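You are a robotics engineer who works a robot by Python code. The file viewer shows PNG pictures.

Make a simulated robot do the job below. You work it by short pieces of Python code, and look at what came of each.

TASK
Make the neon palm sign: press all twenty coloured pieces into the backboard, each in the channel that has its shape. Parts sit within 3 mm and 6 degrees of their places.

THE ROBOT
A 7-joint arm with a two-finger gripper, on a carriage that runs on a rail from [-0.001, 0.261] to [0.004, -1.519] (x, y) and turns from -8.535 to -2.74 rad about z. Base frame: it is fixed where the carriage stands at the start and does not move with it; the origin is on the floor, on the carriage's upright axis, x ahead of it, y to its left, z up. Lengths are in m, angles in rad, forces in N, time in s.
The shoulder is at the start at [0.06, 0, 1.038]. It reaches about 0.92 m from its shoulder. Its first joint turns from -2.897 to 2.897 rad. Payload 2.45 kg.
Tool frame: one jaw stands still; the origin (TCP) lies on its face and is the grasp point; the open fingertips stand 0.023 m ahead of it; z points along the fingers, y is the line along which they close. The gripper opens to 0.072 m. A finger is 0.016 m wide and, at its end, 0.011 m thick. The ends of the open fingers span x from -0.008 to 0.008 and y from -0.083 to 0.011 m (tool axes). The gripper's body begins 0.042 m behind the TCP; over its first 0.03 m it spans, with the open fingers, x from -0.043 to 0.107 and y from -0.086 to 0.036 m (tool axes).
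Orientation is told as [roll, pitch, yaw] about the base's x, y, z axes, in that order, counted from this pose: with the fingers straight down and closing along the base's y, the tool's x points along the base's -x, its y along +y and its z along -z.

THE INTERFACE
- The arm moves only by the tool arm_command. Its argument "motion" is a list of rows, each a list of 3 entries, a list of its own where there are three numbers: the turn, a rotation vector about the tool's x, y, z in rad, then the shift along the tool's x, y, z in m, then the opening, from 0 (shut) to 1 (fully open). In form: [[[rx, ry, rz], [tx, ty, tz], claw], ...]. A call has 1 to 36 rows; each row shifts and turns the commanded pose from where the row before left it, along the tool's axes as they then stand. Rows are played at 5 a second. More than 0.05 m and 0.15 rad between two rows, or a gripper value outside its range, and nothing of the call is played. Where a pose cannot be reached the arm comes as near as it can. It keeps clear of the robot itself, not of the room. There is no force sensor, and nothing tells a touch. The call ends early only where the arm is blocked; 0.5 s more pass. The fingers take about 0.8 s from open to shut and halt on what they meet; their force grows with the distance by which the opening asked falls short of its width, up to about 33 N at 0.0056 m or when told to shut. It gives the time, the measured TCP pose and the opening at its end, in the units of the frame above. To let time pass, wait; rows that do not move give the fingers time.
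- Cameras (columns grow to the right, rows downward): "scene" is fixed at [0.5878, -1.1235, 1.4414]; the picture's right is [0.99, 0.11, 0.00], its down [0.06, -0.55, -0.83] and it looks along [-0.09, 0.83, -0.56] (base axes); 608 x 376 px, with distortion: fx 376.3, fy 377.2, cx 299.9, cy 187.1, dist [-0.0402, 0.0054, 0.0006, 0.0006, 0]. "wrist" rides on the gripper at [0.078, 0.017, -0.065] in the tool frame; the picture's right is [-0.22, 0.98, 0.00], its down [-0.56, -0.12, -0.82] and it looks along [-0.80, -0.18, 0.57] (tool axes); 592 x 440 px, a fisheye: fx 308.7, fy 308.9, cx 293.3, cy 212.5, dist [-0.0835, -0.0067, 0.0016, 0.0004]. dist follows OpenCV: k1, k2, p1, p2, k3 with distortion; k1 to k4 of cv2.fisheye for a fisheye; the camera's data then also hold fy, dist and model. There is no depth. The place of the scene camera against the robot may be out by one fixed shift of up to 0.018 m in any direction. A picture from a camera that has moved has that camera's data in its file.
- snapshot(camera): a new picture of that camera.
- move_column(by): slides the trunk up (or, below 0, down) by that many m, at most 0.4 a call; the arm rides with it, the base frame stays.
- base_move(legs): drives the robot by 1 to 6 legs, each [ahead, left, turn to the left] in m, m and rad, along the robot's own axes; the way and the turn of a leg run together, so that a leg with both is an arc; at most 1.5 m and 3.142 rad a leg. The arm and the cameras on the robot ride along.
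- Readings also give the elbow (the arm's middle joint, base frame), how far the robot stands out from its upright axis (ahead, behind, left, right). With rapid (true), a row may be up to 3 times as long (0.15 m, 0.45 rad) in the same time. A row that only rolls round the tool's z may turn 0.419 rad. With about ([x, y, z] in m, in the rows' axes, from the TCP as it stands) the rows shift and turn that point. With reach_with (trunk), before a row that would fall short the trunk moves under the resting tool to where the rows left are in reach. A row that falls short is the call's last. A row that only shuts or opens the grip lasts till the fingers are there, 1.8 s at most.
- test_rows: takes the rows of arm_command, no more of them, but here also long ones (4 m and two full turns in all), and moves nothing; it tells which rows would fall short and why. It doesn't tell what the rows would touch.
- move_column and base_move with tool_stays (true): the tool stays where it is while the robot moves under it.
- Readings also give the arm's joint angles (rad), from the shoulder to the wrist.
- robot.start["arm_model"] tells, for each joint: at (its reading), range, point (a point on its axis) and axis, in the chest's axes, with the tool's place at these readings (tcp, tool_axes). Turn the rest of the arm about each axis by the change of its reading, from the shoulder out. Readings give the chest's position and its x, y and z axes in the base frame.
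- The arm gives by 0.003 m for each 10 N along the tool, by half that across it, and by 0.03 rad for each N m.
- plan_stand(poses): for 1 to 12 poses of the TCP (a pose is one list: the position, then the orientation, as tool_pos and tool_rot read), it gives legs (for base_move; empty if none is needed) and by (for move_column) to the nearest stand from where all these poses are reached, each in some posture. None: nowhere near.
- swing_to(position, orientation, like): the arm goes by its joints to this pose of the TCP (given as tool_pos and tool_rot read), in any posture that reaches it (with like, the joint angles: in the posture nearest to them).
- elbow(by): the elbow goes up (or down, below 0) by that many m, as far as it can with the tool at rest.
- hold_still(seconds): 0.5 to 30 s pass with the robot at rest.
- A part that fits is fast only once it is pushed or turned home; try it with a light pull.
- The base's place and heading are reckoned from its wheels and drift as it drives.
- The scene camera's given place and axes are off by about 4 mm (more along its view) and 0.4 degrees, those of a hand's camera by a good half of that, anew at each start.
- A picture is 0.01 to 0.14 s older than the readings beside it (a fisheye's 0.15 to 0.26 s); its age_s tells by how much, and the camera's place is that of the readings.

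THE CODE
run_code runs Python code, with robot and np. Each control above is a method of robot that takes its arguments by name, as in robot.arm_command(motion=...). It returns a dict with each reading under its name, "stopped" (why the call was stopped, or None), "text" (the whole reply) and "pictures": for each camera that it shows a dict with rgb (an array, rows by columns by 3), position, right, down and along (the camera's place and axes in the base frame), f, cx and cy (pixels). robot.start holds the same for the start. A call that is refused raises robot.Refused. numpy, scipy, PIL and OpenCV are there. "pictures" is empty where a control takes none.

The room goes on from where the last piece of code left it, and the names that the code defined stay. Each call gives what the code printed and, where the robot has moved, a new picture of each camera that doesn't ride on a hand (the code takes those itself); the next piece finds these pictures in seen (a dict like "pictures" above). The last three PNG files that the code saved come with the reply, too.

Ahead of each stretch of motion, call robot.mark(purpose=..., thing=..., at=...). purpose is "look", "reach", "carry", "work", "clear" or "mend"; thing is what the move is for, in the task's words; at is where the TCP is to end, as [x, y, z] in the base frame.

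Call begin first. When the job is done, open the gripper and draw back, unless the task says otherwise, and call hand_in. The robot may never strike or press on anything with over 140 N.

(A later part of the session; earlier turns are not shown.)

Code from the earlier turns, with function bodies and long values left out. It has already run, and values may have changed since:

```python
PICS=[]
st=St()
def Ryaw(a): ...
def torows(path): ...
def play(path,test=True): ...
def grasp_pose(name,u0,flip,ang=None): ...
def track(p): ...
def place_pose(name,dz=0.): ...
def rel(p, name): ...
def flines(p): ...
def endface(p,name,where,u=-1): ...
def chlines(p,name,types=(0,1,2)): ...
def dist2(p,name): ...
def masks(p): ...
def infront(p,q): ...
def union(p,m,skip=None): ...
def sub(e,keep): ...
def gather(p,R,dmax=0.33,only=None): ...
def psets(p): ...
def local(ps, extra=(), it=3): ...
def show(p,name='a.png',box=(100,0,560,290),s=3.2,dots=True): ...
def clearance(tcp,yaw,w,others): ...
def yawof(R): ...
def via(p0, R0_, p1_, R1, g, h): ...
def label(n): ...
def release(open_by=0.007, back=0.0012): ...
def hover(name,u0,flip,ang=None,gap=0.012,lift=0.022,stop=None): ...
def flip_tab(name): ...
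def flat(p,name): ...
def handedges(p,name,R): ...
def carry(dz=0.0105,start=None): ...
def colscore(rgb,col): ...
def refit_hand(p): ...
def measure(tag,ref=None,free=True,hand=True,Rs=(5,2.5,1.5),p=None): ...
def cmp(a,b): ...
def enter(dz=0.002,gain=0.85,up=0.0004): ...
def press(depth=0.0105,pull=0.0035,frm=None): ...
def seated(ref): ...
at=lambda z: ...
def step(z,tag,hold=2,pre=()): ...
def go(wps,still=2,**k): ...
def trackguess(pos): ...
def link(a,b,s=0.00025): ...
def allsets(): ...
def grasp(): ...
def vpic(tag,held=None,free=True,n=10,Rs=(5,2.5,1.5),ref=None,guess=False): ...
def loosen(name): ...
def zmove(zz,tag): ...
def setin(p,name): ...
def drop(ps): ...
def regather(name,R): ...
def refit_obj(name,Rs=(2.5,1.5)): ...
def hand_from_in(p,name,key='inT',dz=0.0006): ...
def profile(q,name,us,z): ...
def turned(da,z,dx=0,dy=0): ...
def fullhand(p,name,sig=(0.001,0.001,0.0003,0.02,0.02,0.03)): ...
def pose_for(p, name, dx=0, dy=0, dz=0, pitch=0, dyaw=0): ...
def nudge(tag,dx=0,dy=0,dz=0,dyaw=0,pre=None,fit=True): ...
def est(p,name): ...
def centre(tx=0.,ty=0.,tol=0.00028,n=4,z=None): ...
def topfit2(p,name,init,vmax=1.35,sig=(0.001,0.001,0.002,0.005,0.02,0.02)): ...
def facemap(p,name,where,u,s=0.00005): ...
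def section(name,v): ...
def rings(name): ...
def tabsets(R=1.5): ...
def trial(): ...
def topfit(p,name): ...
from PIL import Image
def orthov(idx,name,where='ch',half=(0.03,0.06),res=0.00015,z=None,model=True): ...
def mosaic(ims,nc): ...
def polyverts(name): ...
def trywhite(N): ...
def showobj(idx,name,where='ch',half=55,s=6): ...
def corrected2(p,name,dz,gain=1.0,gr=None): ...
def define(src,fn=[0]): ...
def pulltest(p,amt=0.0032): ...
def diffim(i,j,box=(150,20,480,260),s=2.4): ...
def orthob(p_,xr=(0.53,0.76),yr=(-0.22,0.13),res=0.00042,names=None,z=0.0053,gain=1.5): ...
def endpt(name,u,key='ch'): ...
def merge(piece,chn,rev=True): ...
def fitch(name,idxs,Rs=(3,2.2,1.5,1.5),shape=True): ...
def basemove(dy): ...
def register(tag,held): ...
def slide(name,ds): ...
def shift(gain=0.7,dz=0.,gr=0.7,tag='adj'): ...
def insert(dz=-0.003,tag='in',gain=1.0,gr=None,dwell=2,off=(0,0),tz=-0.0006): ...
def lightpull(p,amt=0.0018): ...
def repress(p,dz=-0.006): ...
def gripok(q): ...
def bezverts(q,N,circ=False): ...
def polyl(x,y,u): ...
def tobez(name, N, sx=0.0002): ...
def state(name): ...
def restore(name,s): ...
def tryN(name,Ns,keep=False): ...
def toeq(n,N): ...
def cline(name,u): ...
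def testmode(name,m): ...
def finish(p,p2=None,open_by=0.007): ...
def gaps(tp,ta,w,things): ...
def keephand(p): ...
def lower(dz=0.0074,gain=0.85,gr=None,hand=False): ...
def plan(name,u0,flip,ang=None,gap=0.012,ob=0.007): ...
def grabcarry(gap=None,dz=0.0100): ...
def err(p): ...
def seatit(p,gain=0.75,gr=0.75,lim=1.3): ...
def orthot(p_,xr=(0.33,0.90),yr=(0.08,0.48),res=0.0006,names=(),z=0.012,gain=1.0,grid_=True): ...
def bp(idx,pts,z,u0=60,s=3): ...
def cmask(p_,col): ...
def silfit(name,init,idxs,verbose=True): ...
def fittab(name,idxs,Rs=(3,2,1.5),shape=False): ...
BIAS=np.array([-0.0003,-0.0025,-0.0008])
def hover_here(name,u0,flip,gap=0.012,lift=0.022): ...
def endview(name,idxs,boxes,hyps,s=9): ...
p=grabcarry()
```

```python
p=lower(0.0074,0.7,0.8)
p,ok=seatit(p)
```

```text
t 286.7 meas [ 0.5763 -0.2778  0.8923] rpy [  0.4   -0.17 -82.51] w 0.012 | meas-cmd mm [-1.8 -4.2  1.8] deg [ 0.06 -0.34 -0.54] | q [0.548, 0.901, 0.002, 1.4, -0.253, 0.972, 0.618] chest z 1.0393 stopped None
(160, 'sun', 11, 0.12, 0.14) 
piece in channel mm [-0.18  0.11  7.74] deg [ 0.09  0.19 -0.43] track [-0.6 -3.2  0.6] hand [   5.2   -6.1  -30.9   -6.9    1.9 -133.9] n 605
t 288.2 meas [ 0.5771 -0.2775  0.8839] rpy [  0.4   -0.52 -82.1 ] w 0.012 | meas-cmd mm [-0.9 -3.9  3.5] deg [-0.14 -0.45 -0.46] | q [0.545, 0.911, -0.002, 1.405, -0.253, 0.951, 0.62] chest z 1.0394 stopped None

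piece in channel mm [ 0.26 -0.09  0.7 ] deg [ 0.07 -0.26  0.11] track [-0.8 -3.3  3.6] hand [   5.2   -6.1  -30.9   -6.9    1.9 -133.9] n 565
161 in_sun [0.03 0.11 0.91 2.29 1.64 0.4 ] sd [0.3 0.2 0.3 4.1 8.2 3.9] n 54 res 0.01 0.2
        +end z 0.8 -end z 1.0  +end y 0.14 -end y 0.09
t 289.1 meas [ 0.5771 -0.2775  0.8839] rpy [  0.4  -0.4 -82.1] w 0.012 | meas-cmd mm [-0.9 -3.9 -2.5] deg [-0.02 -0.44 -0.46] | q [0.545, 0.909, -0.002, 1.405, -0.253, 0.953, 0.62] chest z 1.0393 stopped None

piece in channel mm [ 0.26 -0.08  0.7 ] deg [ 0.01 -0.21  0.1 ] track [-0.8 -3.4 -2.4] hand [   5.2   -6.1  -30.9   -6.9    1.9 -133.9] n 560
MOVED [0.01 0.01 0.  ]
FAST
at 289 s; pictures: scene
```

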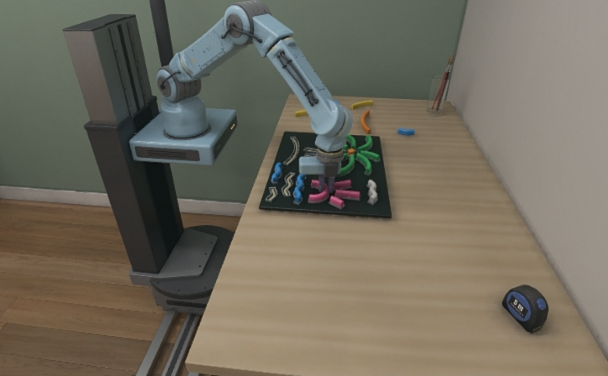

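```python
finish(p); tr=track(p)[0].copy(); tr[2]=-0.0003
c,_=cline('blueL',np.array([0.])); top=place2(np.c_[c,[V['sec'][2]+0.0010+0.023]],V['ch_blueL'],V['zb'][0])[0]; Rg=Ryaw(V['ch_blueL'][2]); print(top)
robot.mark(purpose='mend',thing=label('blueL'),at=top.round(4).tolist())
t=top-tr
go([(st.p+[-0.008,0,0.012],None,None,0.02),(t+[0.012,0,0.014],Rg,0.,0.035),(t+[0,0,0.006],None,None,0.015),(t+[0,0,0.0022],None,None,0.006)],still=2)
pa=vpic('top_blueL'); print(track(pa)[0]*1e3,(toolpose(pa)[1]-top)*1e3)
def topfit3(p_,name,init=None):
    topfit2(p_,name,np.r_[0,0,0.001,0,0,0] if init is None else init,sig=(0.001,0.001,0.002,0.005,0.01,0.01)); return V['inT_'+name].copy()
za=topfit3(pa,'blueL'); show(pa,box=(60,0,560,290),s=3);
```

```text
t 290.6 meas [ 0.5771 -0.2754  0.8974] rpy [  0.4  -0.4 -82.1] w 0.0186 | meas-cmd mm [-2.1 -1.9 -1.2] deg [-0.02 -0.44 -0.46] | q [0.541, 0.89, -0.005, 1.403, -0.258, 0.979, 0.611] chest z 1.0393 stopped None
[ 0.5013 -0.263   0.8966]
t 292.2 meas [ 0.4993 -0.2629  0.8969] rpy [  0.06  -0.11 -90.3 ] w 0.0002 | meas-cmd mm [-2.8 -3.3 -2.2] deg [-0.11 -0.06 -0.42] | q [0.571, 0.754, -0.042, 1.717, -0.159, 0.778, 0.723] chest z 1.0393 stopped None
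[-2.9102 -2.507  -2.0222] [-2.102   0.8339  0.4778]
163 top_blueL [ 0.19 -0.08  1.22  0.46 -4.   -2.61] sd [0.3 0.3 0.6 4.9 7.8 4.1] n 48 res 0.03 0.22
at 292 s; pictures: scene, a.png
```

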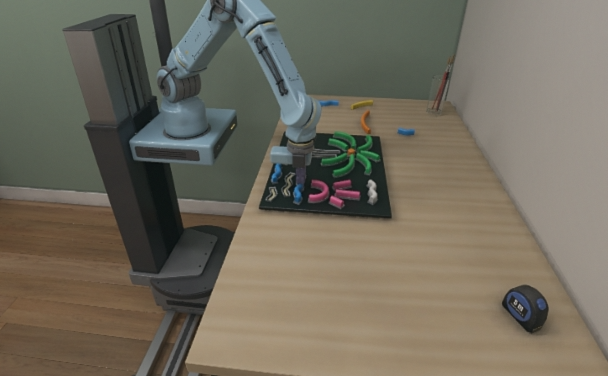

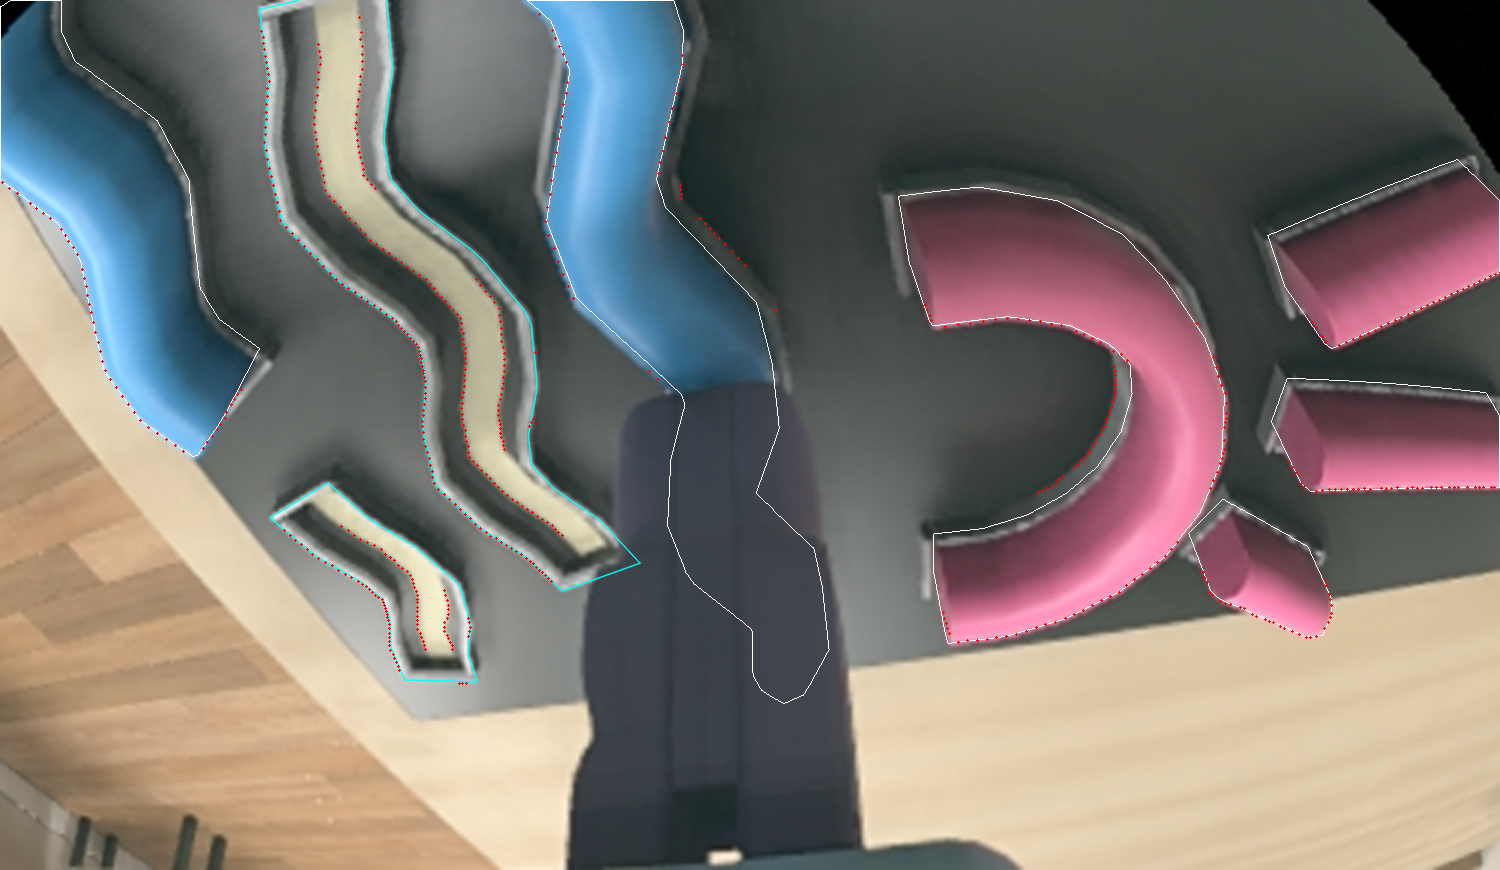

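```python
z0=st.p.copy()
play([(z0+[0,0,z],st.R,0.) for z in (-0.0025,-0.004,-0.0075,-0.0105,-0.0105,-0.0105)])
pb=vpic('toppress_blueL',free=False,ref=pa); print(track(pb)[0]*1e3,(toolpose(pb)[1]-toolpose(pa)[1])*1e3)
def topdiff(pa,pb,name):
    # same edge points, measured in both pictures
    out=[]
    for p_ in (pa,pb):
        setp('inT_'+name,za,[0.001,0.001,0.001,0.002,0.002,0.002])
        e=sub(piece_edges(p_,name,'inT',1.5,union(p_,masks(p_),name)),lambda e:(np.abs(e['g'][:,1])<1.35)&(np.abs(e['g'][:,2])==1)); out.append(e)
    ga_,gb_=out[0]['g'],out[1]['g']; d,i=cKDTree(gb_[:,:2]).query(ga_[:,:2]); k=d<0.03
    ra,rb=out[0]['res'](),out[1]['res'](); V['inT_'+name][2]+=1e-4; J=(out[0]['res']()-ra)/0.1; V['inT_'+name][2]-=1e-4
    dr=rb[i[k]]-ra[k]; Jk=J[k]; dz=-(Jk*dr).sum()/(Jk**2).sum(); print('n',k.sum(),'rms change px',dr.std().round(3),'dz mm %.3f +- %.3f'%(dz,dr.std()/np.sqrt((Jk**2).sum())))
zb_=topfit3(pb,'blueL'); print(((zb_-za)*1e3).round(2)); topdiff(pa,pb,'blueL')
Image.fromarray(diffim(pa['idx'],pb['idx'],(100,0,480,240),3.6)).save('a.png')
```

```text
t 293.5 meas [ 0.4994 -0.2629  0.8969] rpy [  0.11  -0.29 -90.18] w 0.0002 | meas-cmd mm [-2.7 -3.3  8.3] deg [-0.29 -0.11 -0.31] | q [0.59, 0.756, -0.016, 1.716, -0.185, 0.775, 0.747] chest z 1.0396 stopped None
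[-2.2937 -2.179   8.3357] [ 0.6165  0.328  -0.1421]
164 toppress_blueL [ 0.16 -0.1   1.23  0.23 -5.18 -3.32] sd [0.3 0.3 0.6 4.9 7.8 4. ] n 50 res 0.02 0.25
[-0.03 -0.02  0.01 -0.23 -1.18 -0.71]
n 47 rms change px 0.216 dz mm -0.046 +- 0.041
at 294 s; pictures: scene, a.png
```

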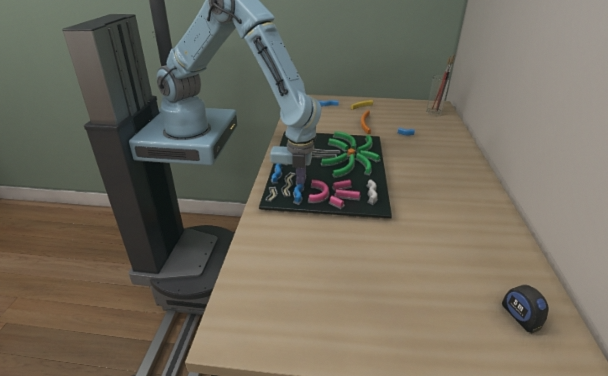

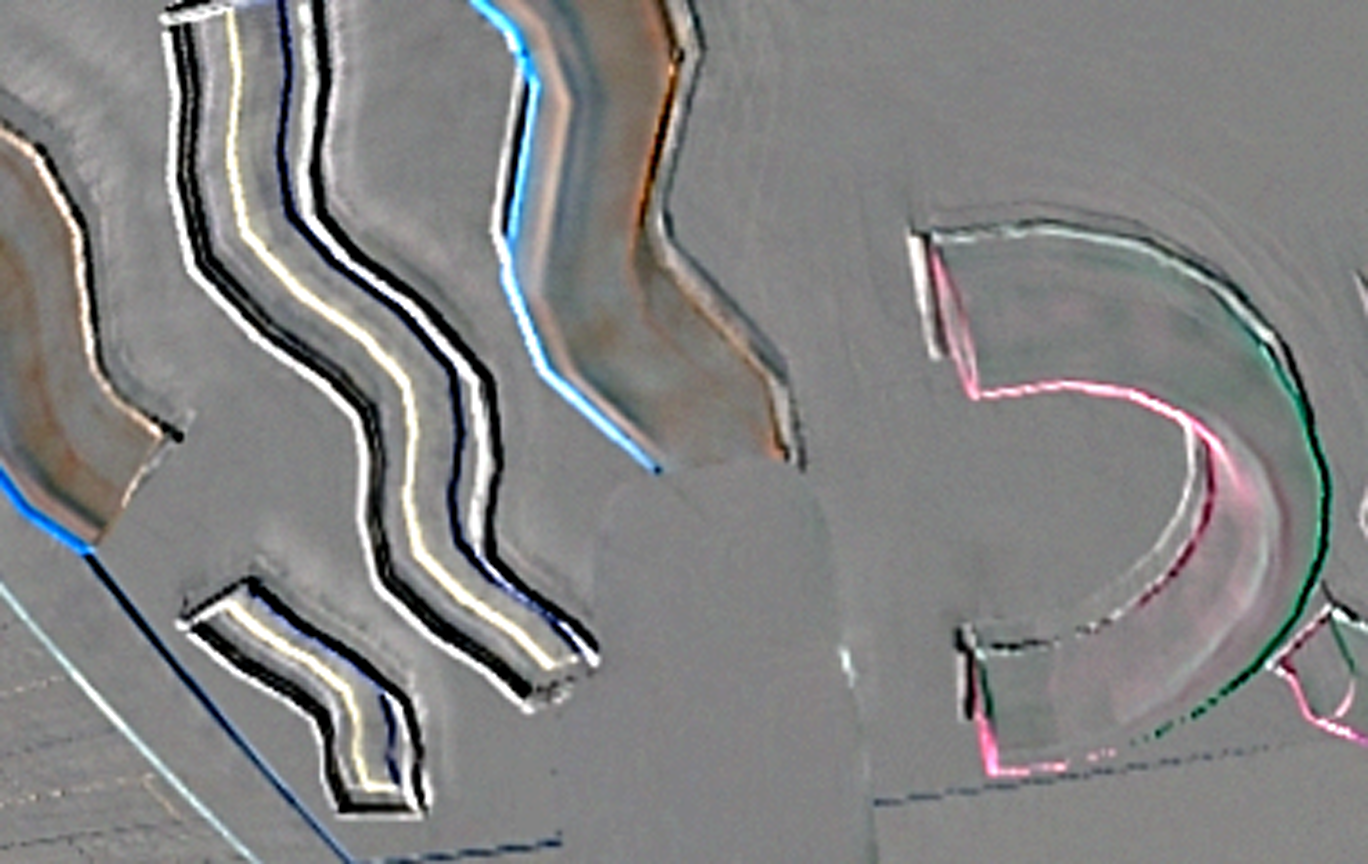

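```python
st.zero=z0.copy(); drop((163,164))
def cantest(name,u0,flip):
    gp,ga,gw=grasp_pose(name,u0,flip); h=0.925; Rg=Ryaw(ga)
    m=(st.p+gp)/2; m[2]=h; b=gp.copy(); b[2]=h
    path=[(st.p+[0,0,0.04],st.R,0.),(m,Ryaw((yawof(st.R)+ga)/2),0.3),(b,Rg,0.3),(gp,Rg,0.3)]
    print(name,flip,round(np.degrees(ga)),robot.test_rows(motion=torows(path))['text'][:400])
for n in ('T1','T2'):
    plan(n,0,True); cantest(n,0,True)
plan('isl',1/8,True); plan('isl',1/8,False); plan('blueX',0,True); plan('blueX',0,False); plan('blueS',0,True)
```

```text
T1 grasp [0.6873 0.4112 0.8698] -142 w 11.7 {} | place [ 0.5451 -0.0373  0.8833] -2 {}
T1 True -142 every row is in reach
T2 grasp [0.462  0.2913 0.8698] -150 w 11.7 {} | place [ 0.5428 -0.0684  0.8833] 2 {}
T2 True -150 every row is in reach
isl grasp [0.6918 0.2468 0.8698] -95 w 11.7 {} | place [ 0.456  -0.0559  0.8833] 87 {}
isl grasp [0.6802 0.2478 0.8698] 85 w 11.7 {} | place [ 0.4677 -0.0565  0.8833] -93 {}
blueX grasp [0.5307 0.4102 0.8698] 12 w 14.0 {} | place [ 0.46   -0.2483  0.8833] 90 {('blueL', 'moving'): np.float64(0.0)}
blueX grasp [0.5336 0.3965 0.8698] -168 w 14.0 {} | place [ 0.474  -0.2484  0.8833] -90 {('blueM', 'moving'): np.float64(9.9), ('blueL', 'fixed'): np.float64(0.8)}
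blueS grasp [0.8406 0.1633 0.8698] -7 w 14.1 {} | place [ 0.4249 -0.3024  0.8833] 90 {}
at 294 s; pictures: scene
```

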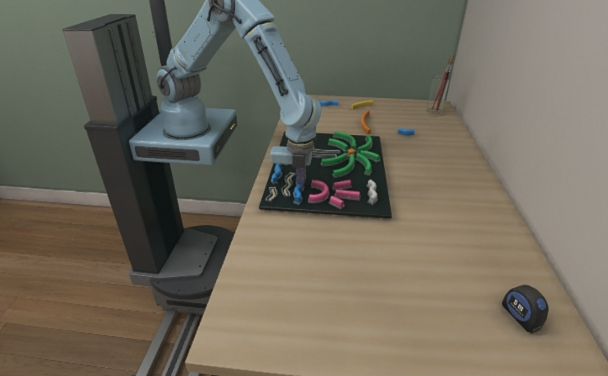

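```python
robot.mark(purpose='clear',thing=label('blueL'),at=(z0+[0,0,0.008]).round(4).tolist())
play([(z0+[0,0,-0.003],st.R,0.),(z0+[0,0,0.008],st.R,0.)])
p=hover('T1',0,True); show(p,box=(60,0,560,290),s=3)
```

```text
t 294.4 meas [ 0.501  -0.2629  0.9065] rpy [  0.06  -0.06 -90.18] w 0.0002 | meas-cmd mm [-1.1 -3.3 -0.6] deg [-0.06 -0.06 -0.31] | q [0.586, 0.74, -0.019, 1.705, -0.194, 0.806, 0.738] chest z 1.0388 stopped None
t 299.0 meas [0.6898 0.4067 0.8933] rpy [   0.34   -0.11 -142.15] w 0.0236 | meas-cmd mm [ 1.4 -5.   1.3] deg [-0.34 -0.12 -0.2 ] | q [-0.611, 1.314, -0.356, 0.496, -0.141, 1.625, 2.426] chest z 1.0385 stopped None
(165, 'isl', 87, 0.12, 0.52) (165, 'T1', 60, 0.07, 0.39) 
tool - grasp [-1.3583  5.8858 22.6235] yaw -0.68 track [ 3.6671 -4.1742  0.4558]
at 299 s; pictures: scene, a.png
```

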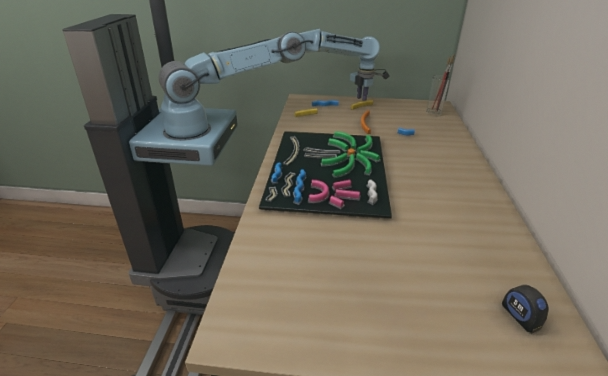

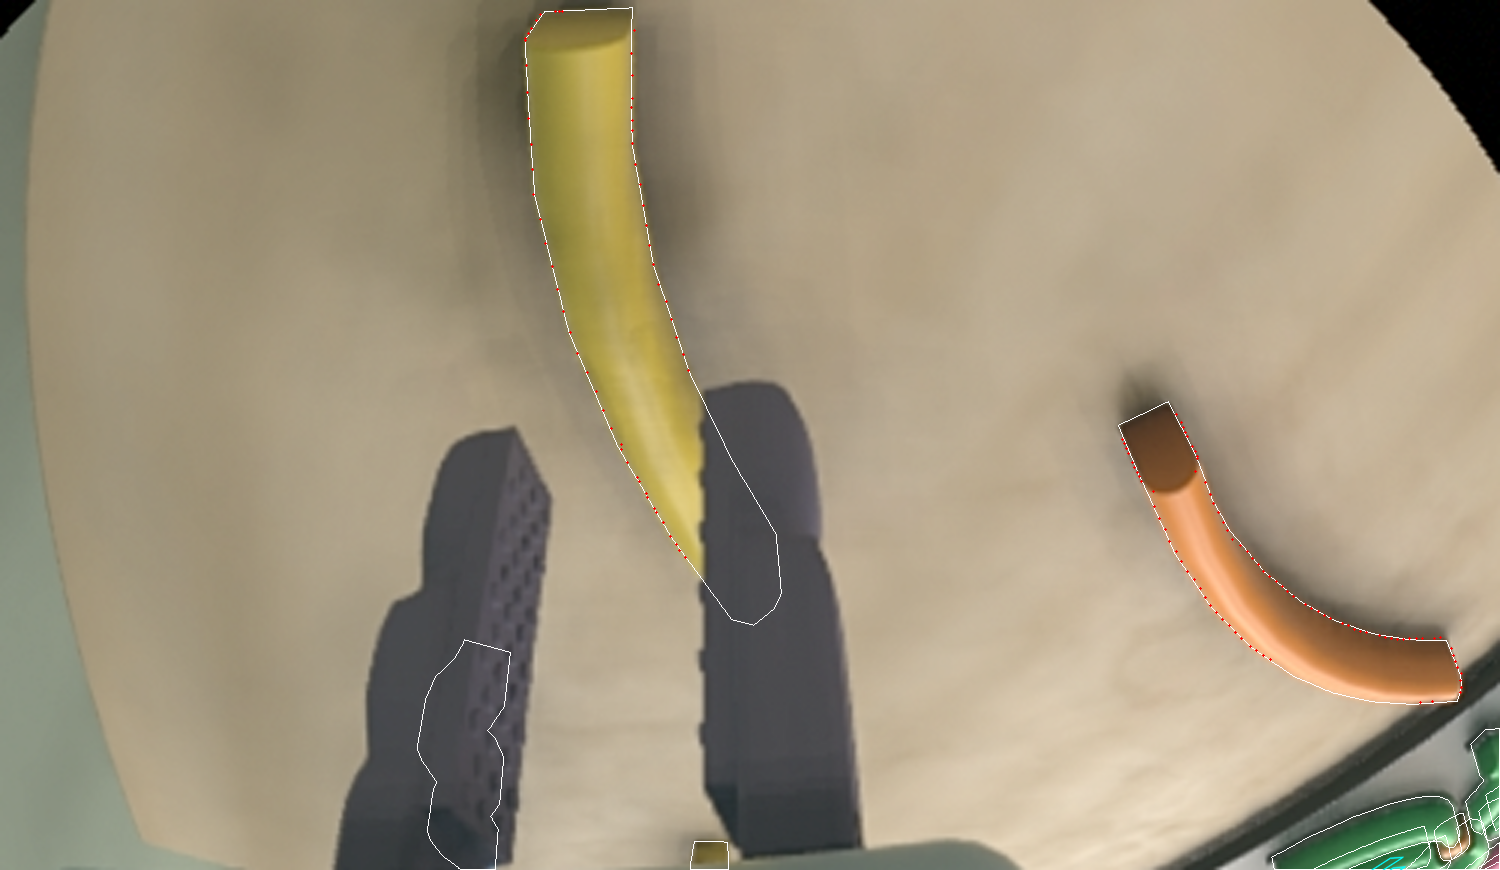

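```python
B0=BIAS.copy(); BIAS=np.array([0.0025,-0.0035,-0.0005]); q=grasp(); BIAS=B0
def carry_chk(q,dz=0.0100):
    n=st.cur['name']
    if not gripok(q): show(q,box=(60,0,560,290),s=3); print('CHECK THE GRIP'); return q
    p=carry(dz); show(p,box=(60,0,560,290),s=3); hh=V['hand_'+n].copy(); V['hand_'+n]=st.cur['h0'].copy(); print('with the first in-hand pose',[x.round(2) for x in rel(p,n)]); V['hand_'+n]=hh
    return p
p=carry_chk(q)
```

```text
t 300.8 meas [0.6862 0.4096 0.8689] rpy [  -0.17    0.23 -141.81] w 0.0108 | meas-cmd mm [ 1.6 -5.  -0.4] deg [ 0.08 -0.36 -0.53] | q [-0.62, 1.319, -0.339, 0.559, -0.106, 1.536, 2.445] chest z 1.0385 stopped None
(166, 'isl', 82, 0.09, 0.53) (166, 'blueX', 5, 0.11, 0.27) (166, 'flat', 4, 0.0, 0.01) (166, 'T1', 54, -0.13, 0.33) (166, 'link', 6, -0.94, 1.99) 
hand [    0.6479    -6.1932   -29.0418     7.1341     2.9161 -3155.3271] sd [0.1045 0.1011 0.26   2.8598 5.8598 1.9189] planned [    0.0015    -6.7003   -31.         0.         0.     -3135.692 ]
t 306.5 meas [ 0.5439 -0.04    0.8923] rpy [-0.11 -0.23 -1.55] w 0.0108 | meas-cmd mm [-0.6 -5.3  0.8] deg [-0.02 -0.49 -0.5 ] | q [0.374, 0.71, 0.293, 1.894, -0.524, 0.677, -0.016] chest z 1.039 stopped None
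in-hand change [ 0.1 -0.1  0.   0.9 -0.2  3.4]
(167, 'T1', 9, 0.18, 0.27) (167, 'T1', 58, -0.04, 0.42) 
piece in channel mm [-0.4   1.45 10.28] deg [-0.09  0.56 -0.27] track [-0.  -4.   0.2] hand [    0.7    -6.3   -29.      7.8     2.8 -3152.4] n 600
with the first in-hand pose [array([-0.32,  1.39, 10.27]), array([-0.1 ,  0.53, -0.44])]
at 307 s; pictures: scene, a.png
```

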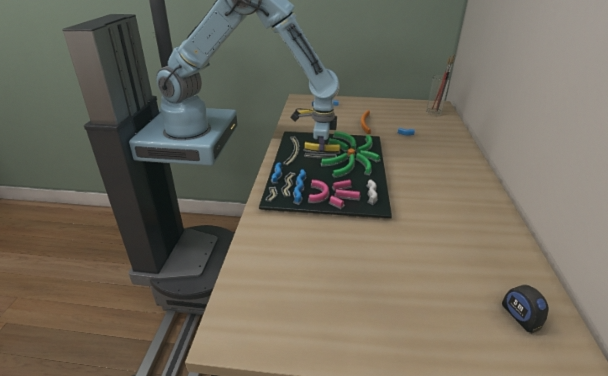

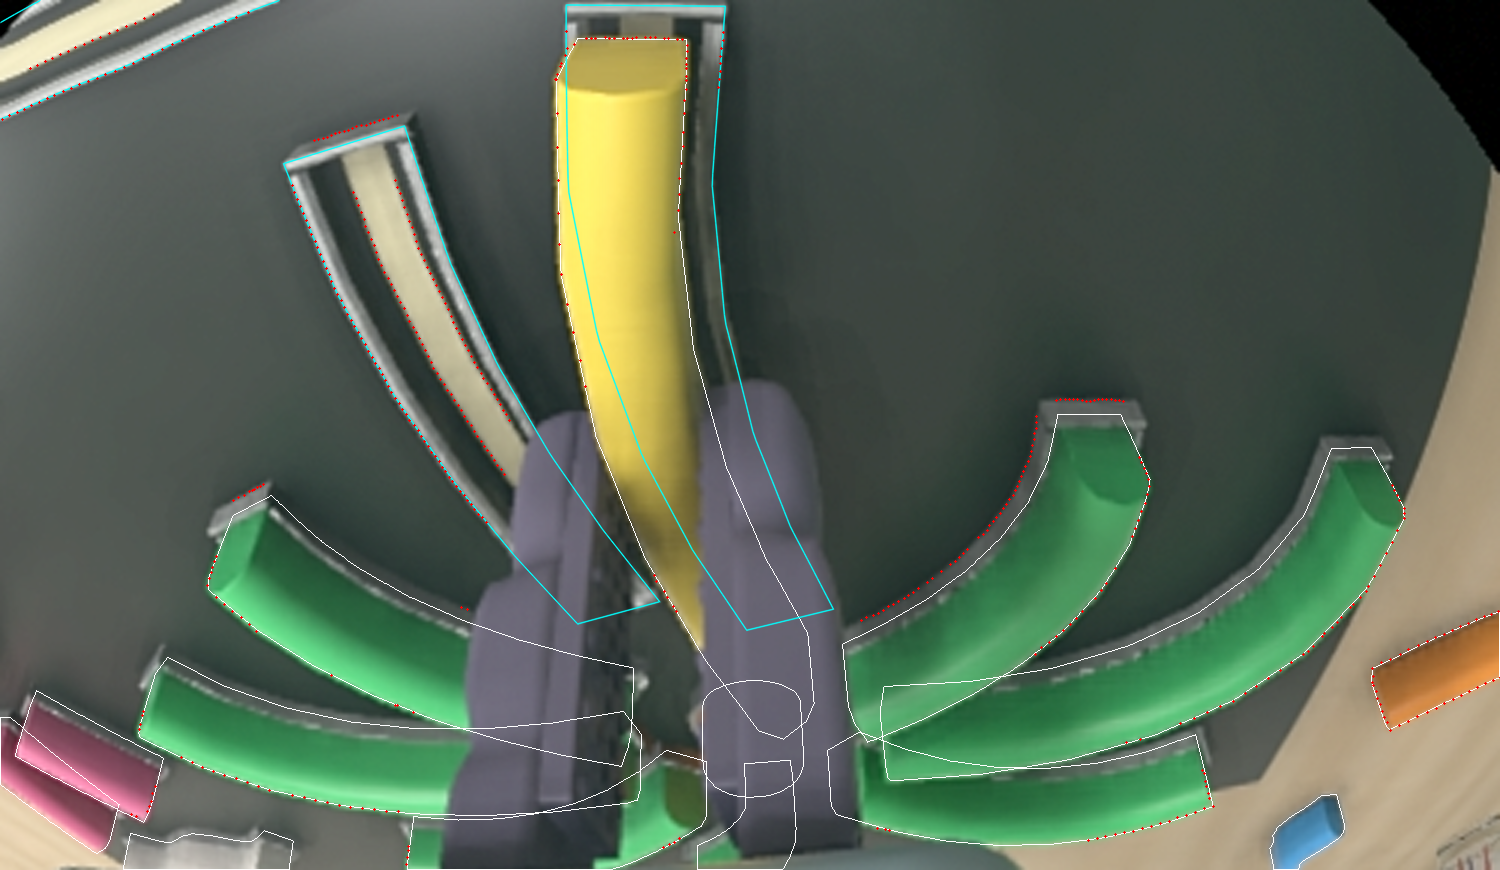

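```python
p=lower(0.0074,0.75,0.8)
p,ok=seatit(p)
```

```text
t 307.4 meas [ 0.5433 -0.037   0.8894] rpy [-0.23  0.29 -0.97] w 0.0108 | meas-cmd mm [-1.2 -3.4  0.4] deg [-0.07 -0.42 -0.14] | q [0.368, 0.714, 0.291, 1.894, -0.529, 0.682, -0.017] chest z 1.039 stopped None

piece in channel mm [ 0.75 -0.92  7.39] deg [-0.02  0.06  0.23] track [-0.8 -2.7 -0.2] hand [    0.7    -6.3   -29.      7.8     2.8 -3152.4] n 511
t 308.9 meas [ 0.5438 -0.0377  0.8836] rpy [-0.23  0.23 -1.32] w 0.0108 | meas-cmd mm [-1.3 -3.4  5.2] deg [-0.06 -0.52 -0.31] | q [0.36, 0.728, 0.281, 1.892, -0.531, 0.668, -0.005] chest z 1.0386 stopped None
(169, 'T1', 15, 0.08, 0.14) 
piece in channel mm [0.03 0.04 1.17] deg [ 0.14  0.08 -0.03] track [-0.7 -2.9  4. ] hand [    0.7    -6.3   -29.      7.8     2.8 -3152.4] n 522
169 in_T1 [ 0.6  -0.08  1.49  2.5  10.36  1.44] sd [0.3 0.3 0.7 4.9 9.7 5.1] n 31 res -0.07 0.29
        +end z 0.9 -end z 2.1  +end y 0.01 -end y -0.16
t 309.8 meas [ 0.5438 -0.0378  0.8837] rpy [-0.23  0.34 -1.32] w 0.0108 | meas-cmd mm [-1.3 -3.5 -1.2] deg [-0.05 -0.41 -0.31] | q [0.36, 0.726, 0.281, 1.892, -0.529, 0.672, -0.007] chest z 1.0384 stopped None
(170, 'T1', 15, 0.06, 0.11) 
piece in channel mm [0.07 0.12 1.23] deg [ 0.14  0.02 -0.03] track [-0.7 -2.9 -2.4] hand [    0.7    -6.3   -29.      7.8     2.8 -3152.4] n 528
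MOVED [0.04 0.08 0.06]
t 310.7 meas [ 0.5438 -0.0378  0.8837] rpy [-0.34  0.29 -1.32] w 0.0108 | meas-cmd mm [-1.3 -3.5  5.5] deg [-0.17 -0.46 -0.31] | q [0.36, 0.728, 0.281, 1.888, -0.529, 0.672, -0.007] chest z 1.0387 stopped None
(171, 'T1', 15, 0.08, 0.13) 
piece in channel mm [0.06 0.15 1.22] deg [ 0.17  0.03 -0.05] track [-0.7 -2.9  4.4] hand [    0.7    -6.3   -29.      7.8     2.8 -3152.4] n 516
MOVED [-0.01  0.02 -0.01]
FAST
at 311 s; pictures: scene
```

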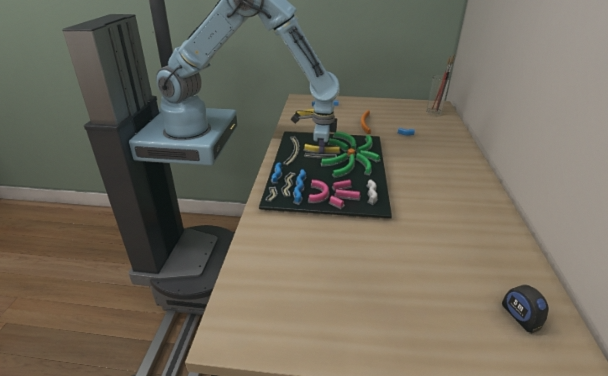

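```python
finish(p)
plan('T2',0,True)
p=hover('T2',0,True); show(p,box=(60,0,560,290),s=3)
```

```text
t 312.2 meas [ 0.5445 -0.0354  0.8958] rpy [-0.4   0.4  -1.49] w 0.0188 | meas-cmd mm [-0.6 -2.3 -1.4] deg [-0.22 -0.35 -0.48] | q [0.363, 0.698, 0.291, 1.89, -0.524, 0.705, -0.024] chest z 1.0385 stopped None
T2 grasp [0.462  0.2913 0.8698] -150 w 11.7 {} | place [ 0.5428 -0.0684  0.8833] 2 {('T1', 'fixed'): np.float64(6.9)}
t 317.7 meas [0.4624 0.2888 0.8927] rpy [   0.11    0.06 -149.94] w 0.0229 | meas-cmd mm [-0.4 -2.8  0.5] deg [-0.07 -0.11 -0.32] | q [-0.829, 0.684, -0.37, 1.974, 0.276, 0.649, 2.594] chest z 1.0383 stopped None
(172, 'T2', 61, 0.12, 0.33) (172, 'blueX', 47, 0.17, 0.32) 
tool - grasp [-1.1038  1.8158 22.1062] yaw -0.6 track [ 0.9884 -1.3484 -0.3047]
at 318 s; pictures: scene, a.png
```

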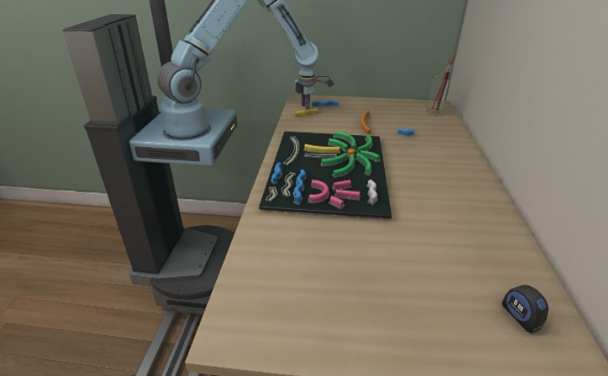

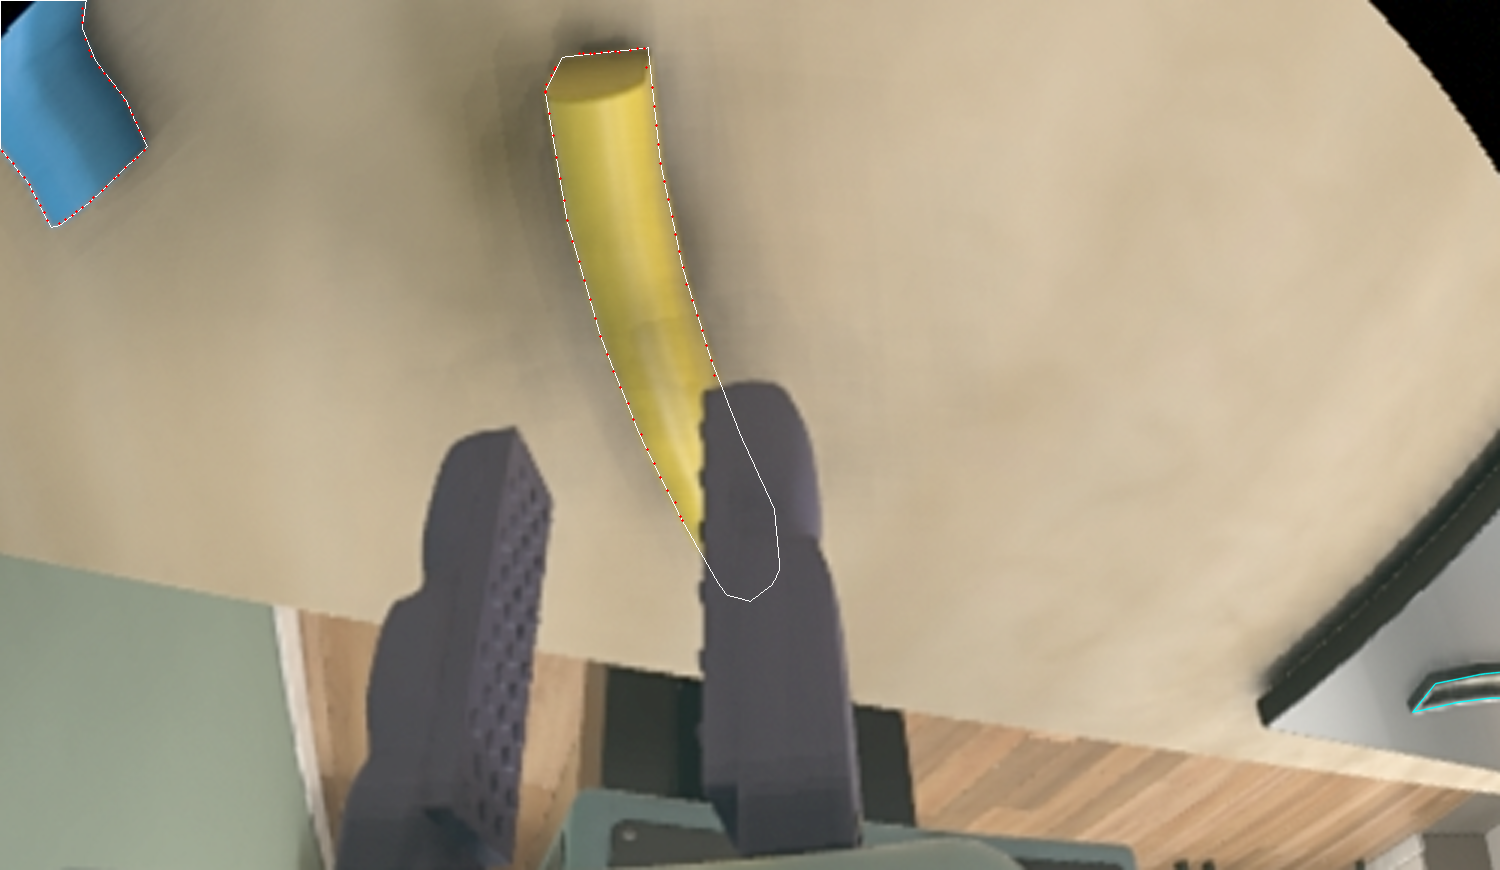

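```python
BIAS=np.array([0.001,-0.002,-0.0005]); q=grasp(); BIAS=B0
p=carry_chk(q)
```

```text
t 319.3 meas [0.4627 0.2901 0.8697] rpy [   0.17    0.06 -149.48] w 0.0108 | meas-cmd mm [ 1.4 -2.2 -0.4] deg [-0.27 -0.32 -0.46] | q [-0.81, 0.73, -0.342, 1.976, 0.319, 0.595, 2.578] chest z 1.0383 stopped None
(173, 'blueX', 43, 0.12, 0.25) (173, 'flat', 4, 0.0, 0.02) (173, 'T2', 46, -0.08, 0.38) (173, 'link', 6, 0.6, 2.54) 
hand [    1.505     -6.2733   -30.8725     3.7097     2.8398 -3140.6302] sd [0.116  0.1098 0.2789 3.1745 6.1973 2.2082] planned [    0.0005    -6.5331   -31.         0.         0.     -3137.7993]
t 325.2 meas [ 0.541  -0.0693  0.8926] rpy [-0.11  0.06  2.41] w 0.0108 | meas-cmd mm [-0.7 -4.3 -0.6] deg [-0.01 -0.08 -0.22] | q [0.449, 0.714, 0.314, 1.885, -0.548, 0.696, -0.134] chest z 1.039 stopped None
in-hand change [ 0.1 -0.   0.   1.1  0.5 -2.1]
(174, 'T2', 21, -0.02, 0.16) (174, 'T2', 49, -0.17, 0.45) 
piece in channel mm [ 1.13 -0.17  8.96] deg [-0.05  0.37 -0.77] track [-1.8 -3.  -1.1] hand [    1.6    -6.3   -30.8     4.7     3.3 -3143.3] n 508
with the first in-hand pose [array([ 1.27, -0.21,  8.93]), array([-0.04,  0.34, -0.61])]
at 325 s; pictures: scene, a.png
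```

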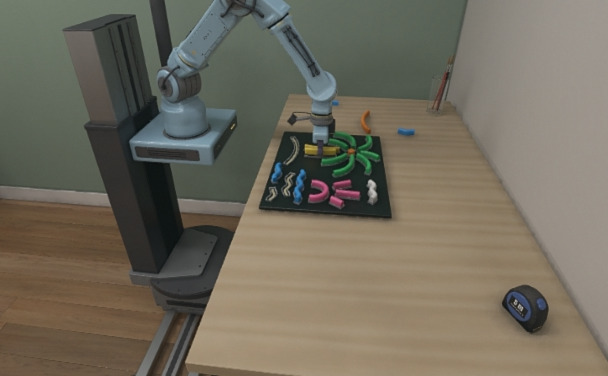

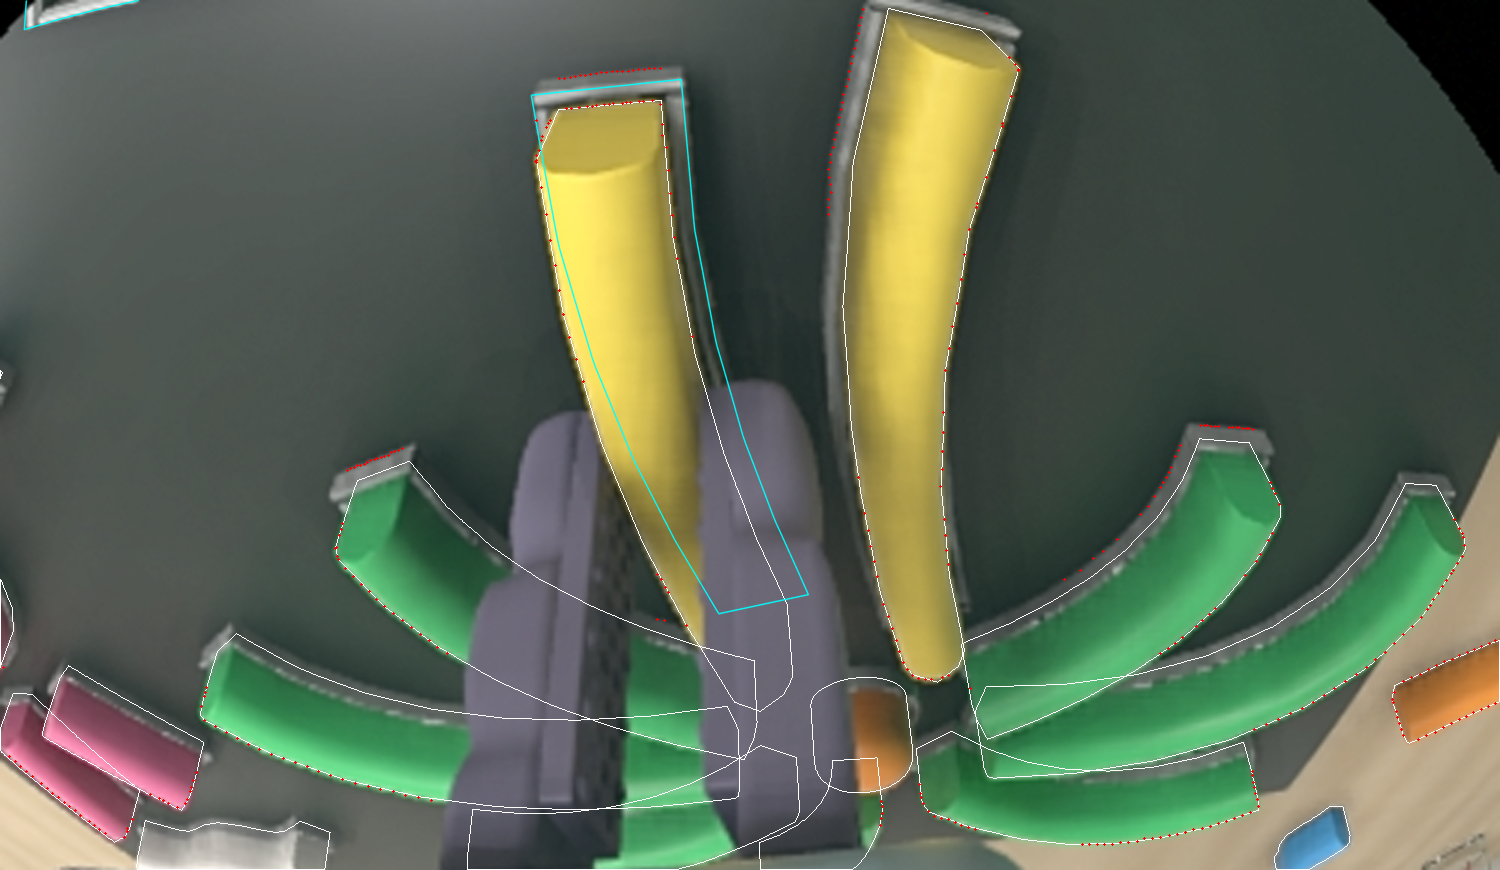

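```python
p=lower(0.0074,0.7,0.75)
p,ok=seatit(p)
```

```text
t 326.1 meas [ 0.541  -0.069   0.8912] rpy [-0.17  0.    3.04] w 0.0108 | meas-cmd mm [-1.6 -3.9 -0.4] deg [-0.01 -0.42 -0.16] | q [0.447, 0.719, 0.316, 1.878, -0.552, 0.698, -0.141] chest z 1.039 stopped None
(175, 'T2', 23, 0.06, 0.32) 
piece in channel mm [-1.13 -0.43  7.87] deg [-0.06  0.35  0.22] track [-0.5 -2.6 -0.5] hand [    1.6    -6.3   -30.8     4.7     3.3 -3143.3] n 458
t 327.6 meas [ 0.542  -0.07    0.8839] rpy [-0.17  0.29  2.81] w 0.0108 | meas-cmd mm [ 0.1 -4.6  3.6] deg [ 0.04 -0.39 -0.23] | q [0.438, 0.733, 0.304, 1.878, -0.555, 0.686, -0.129] chest z 1.0391 stopped None
(176, 'T2', 22, -0.01, 0.29) 
piece in channel mm [-0.35  0.09  0.16] deg [0.07 0.07 0.14] track [-0.4 -2.8  3. ] hand [    1.6    -6.3   -30.8     4.7     3.3 -3143.3] n 438
176 in_T2 [-0.13  0.07  0.35  1.19  9.59  2.39] sd [ 0.7  0.5  1.3  5.  15.2  6.4] n 20 res -0.06 0.34
        +end z -0.1 -end z 0.8  +end y 0.18 -end y -0.05
t 328.5 meas [ 0.5416 -0.069   0.8861] rpy [-0.29  0.46  2.64] w 0.0108 | meas-cmd mm [-0.3 -3.6  0.4] deg [-0.09 -0.23 -0.4 ] | q [0.438, 0.728, 0.305, 1.878, -0.553, 0.695, -0.131] chest z 1.039 stopped None
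(177, 'T2', 22, -0.02, 0.27) 
piece in channel mm [-0.08 -0.23  2.83] deg [ 0.12 -0.03 -0.06] track [-0.6 -2.4  0.3] hand [    1.6    -6.3   -30.8     4.7     3.3 -3143.3] n 455
MOVED [ 0.27 -0.32  2.67]
LOOSE
at 329 s; pictures: scene
```

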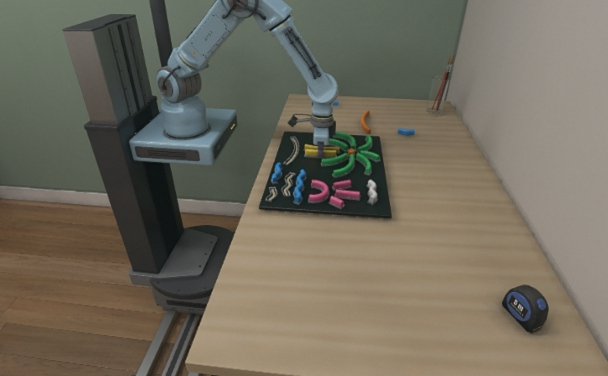

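```python
robot.mark(purpose='mend',thing=label('T2'),at=place_pose('T2',0.001)[0].round(4).tolist())
p=zmove([0.0011,0.0005,-0.0002,-0.001,-0.0035],'press'); topfit(p,'T2')
```

```text
t 330.0 meas [ 0.541  -0.0686  0.8835] rpy [-0.29  0.17  2.86] w 0.0108 | meas-cmd mm [-0.9 -3.2  3.2] deg [-0.07 -0.51 -0.17] | q [0.436, 0.731, 0.302, 1.883, -0.553, 0.677, -0.124] chest z 1.039 stopped None
(178, 'T2', 22, -0.0, 0.18) 
piece in channel mm [-0.08 -0.17 -0.07] deg [0.18 0.27 0.02] track [-0.8 -2.5  2.8] hand [    1.6    -6.3   -30.8     4.7     3.3 -3143.3] n 438
178 press_T2 [ 0.28 -0.04 -0.25  3.24  7.96 -4.2 ] sd [ 0.7  0.5  1.3  5.  14.7  6.2] n 22 res 0.01 0.21
        +end z -0.6 -end z 0.1  +end y -0.25 -end y 0.16
at 330 s; pictures: scene
```

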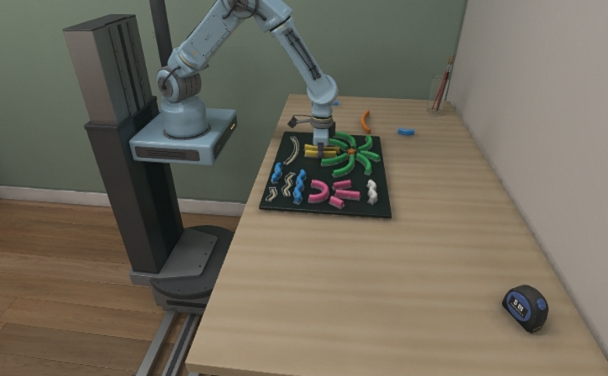

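```python
p2=zmove([-0.001,-0.0002,-0.0002,0.0009],'pull'); print(rel(p2,'T2')[0]-rel(p,'T2')[0])
```

```text
t 331.3 meas [ 0.5403 -0.0683  0.8839] rpy [-0.29  0.46  2.81] w 0.0108 | meas-cmd mm [-1.6 -2.9 -0.8] deg [-0.09 -0.23 -0.22] | q [0.438, 0.731, 0.304, 1.88, -0.553, 0.688, -0.133] chest z 1.0389 stopped None
(179, 'T2', 21, -0.05, 0.25) 
piece in channel mm [ 0.14 -0.12  0.67] deg [ 0.06 -0.03  0.08] track [-0.9 -2.6 -0.8] hand [    1.6    -6.3   -30.8     4.7     3.3 -3143.3] n 460
[0.2216 0.0507 0.742 ]
at 331 s; pictures: scene
```

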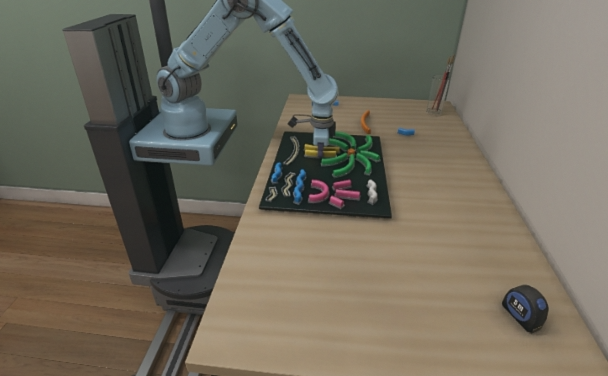

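```python
p3=zmove([0.0,-0.001,-0.004],'press'); print(rel(p3,'T2')[0]-rel(p2,'T2')[0])
```

```text
t 332.4 meas [ 0.5425 -0.0689  0.8844] rpy [-0.34  0.11  2.58] w 0.0108 | meas-cmd mm [ 0.6 -3.5  4.6] deg [-0.13 -0.57 -0.45] | q [0.433, 0.733, 0.298, 1.881, -0.553, 0.677, -0.122] chest z 1.0379 stopped None
(180, 'T2', 22, 0.01, 0.2) 
piece in channel mm [ 0.01 -0.29 -0.11] deg [ 0.24  0.27 -0.08] track [-0.9 -2.3  3.3] hand [    1.6    -6.3   -30.8     4.7     3.3 -3143.3] n 451
[-0.137  -0.1694 -0.7807]
at 332 s; pictures: scene
```

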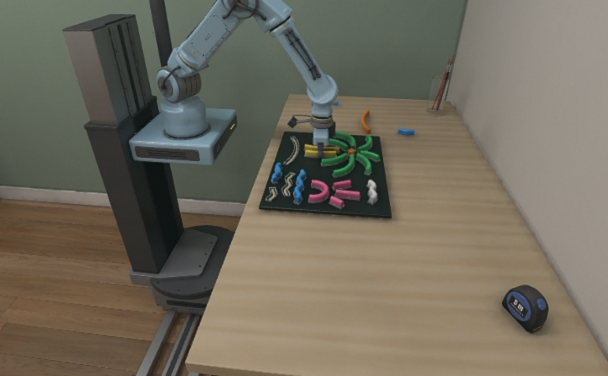

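```python
def lightpull(p,amt=0.0011):
    name=st.cur['name']; a=rel(p,name)[0]; z=a[2]/1e3; q=zmove([z-0.0005,z+amt],'pull'); b=rel(q,name)[0]
    print('MOVED',(b-a).round(2)); return q
drop((176,177,178,179,180))
play([(st.seat+[0,0,z],st.Rs,0.) for z in (0.001,0.007,0.014,0.018,0.018,0.013,0.0095,0.008,0.008,0.008)])
p=measure('low',ref=PICS[177],Rs=(4,2.2,1.5),hand=False)
```

```text
t 334.5 meas [ 0.5418 -0.0677  0.8929] rpy [-0.23  0.4   2.92] w 0.0108 | meas-cmd mm [-0.1 -2.3  1.1] deg [-0.03 -0.28 -0.11] | q [0.438, 0.719, 0.307, 1.876, -0.546, 0.705, -0.145] chest z 1.0384 stopped None
(181, 'T2', 23, -0.0, 0.26) 
piece in channel mm [-0.26 -1.15  7.63] deg [ 0.03 -0.08  0.12] track [-0.5 -1.6 -1. ] hand [    1.6    -6.3   -30.8     4.7     3.3 -3143.3] n 457
at 335 s; pictures: scene
```

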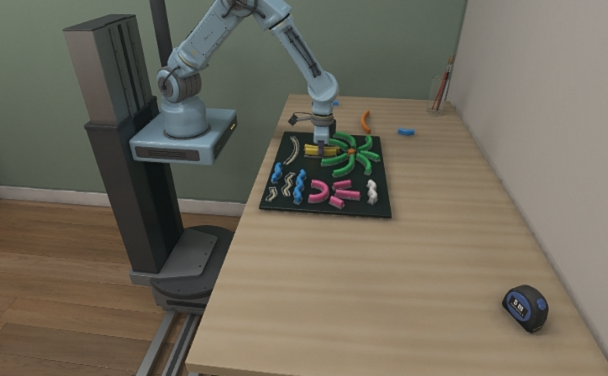

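```python
p=insert(dz=-0.0035,gain=0.65,gr=0.); topfit(p,'T2')
```

```text
t 336.0 meas [ 0.5413 -0.0687  0.8852] rpy [-0.23  0.23  2.69] w 0.0108 | meas-cmd mm [-0.4 -2.5  4.9] deg [-0.02 -0.45 -0.34] | q [0.435, 0.733, 0.298, 1.878, -0.548, 0.682, -0.134] chest z 1.0385 stopped None
(182, 'T2', 21, -0.05, 0.27) 
piece in channel mm [-0.35  0.15  0.17] deg [0.09 0.16 0.06] track [-0.3 -2.1  3.1] hand [    1.6    -6.3   -30.8     4.7     3.3 -3143.3] n 448
182 in_T2 [-0.03  0.12  0.31  1.84 10.61 -0.54] sd [ 0.7  0.5  1.3  5.  15.2  6.4] n 18 res -0.05 0.32
        +end z -0.2 -end z 0.8  +end y 0.10 -end y 0.15
at 336 s; pictures: scene
```

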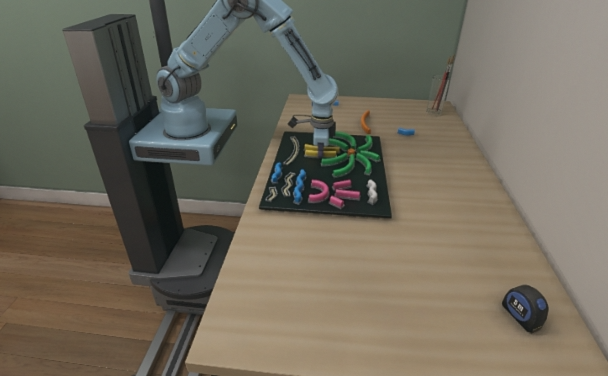

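```python
def presstest(p,dz=-0.008):
    name=st.cur['name']; a=rel(p,name)[0]; q=zmove([a[2]/1e3+dz],'press'); d=rel(q,name)[0]-a
    ok=abs(d[2])<0.09; print('MOVED',d.round(2),'FAST' if ok else 'SINKS'); return q,ok
p2,ok=presstest(p)
```

```text
t 336.7 meas [ 0.5413 -0.0686  0.8851] rpy [-0.34  0.23  2.69] w 0.0108 | meas-cmd mm [-0.4 -2.4  9.2] deg [-0.13 -0.46 -0.34] | q [0.433, 0.735, 0.297, 1.876, -0.548, 0.684, -0.133] chest z 1.0389 stopped None
(183, 'T2', 21, -0.05, 0.26) 
piece in channel mm [-0.34  0.17  0.16] deg [0.15 0.14 0.05] track [-0.3 -2.   7.4] hand [    1.6    -6.3   -30.8     4.7     3.3 -3143.3] n 432
MOVED [ 0.01  0.02 -0.  ] FAST
at 337 s; pictures: scene
```

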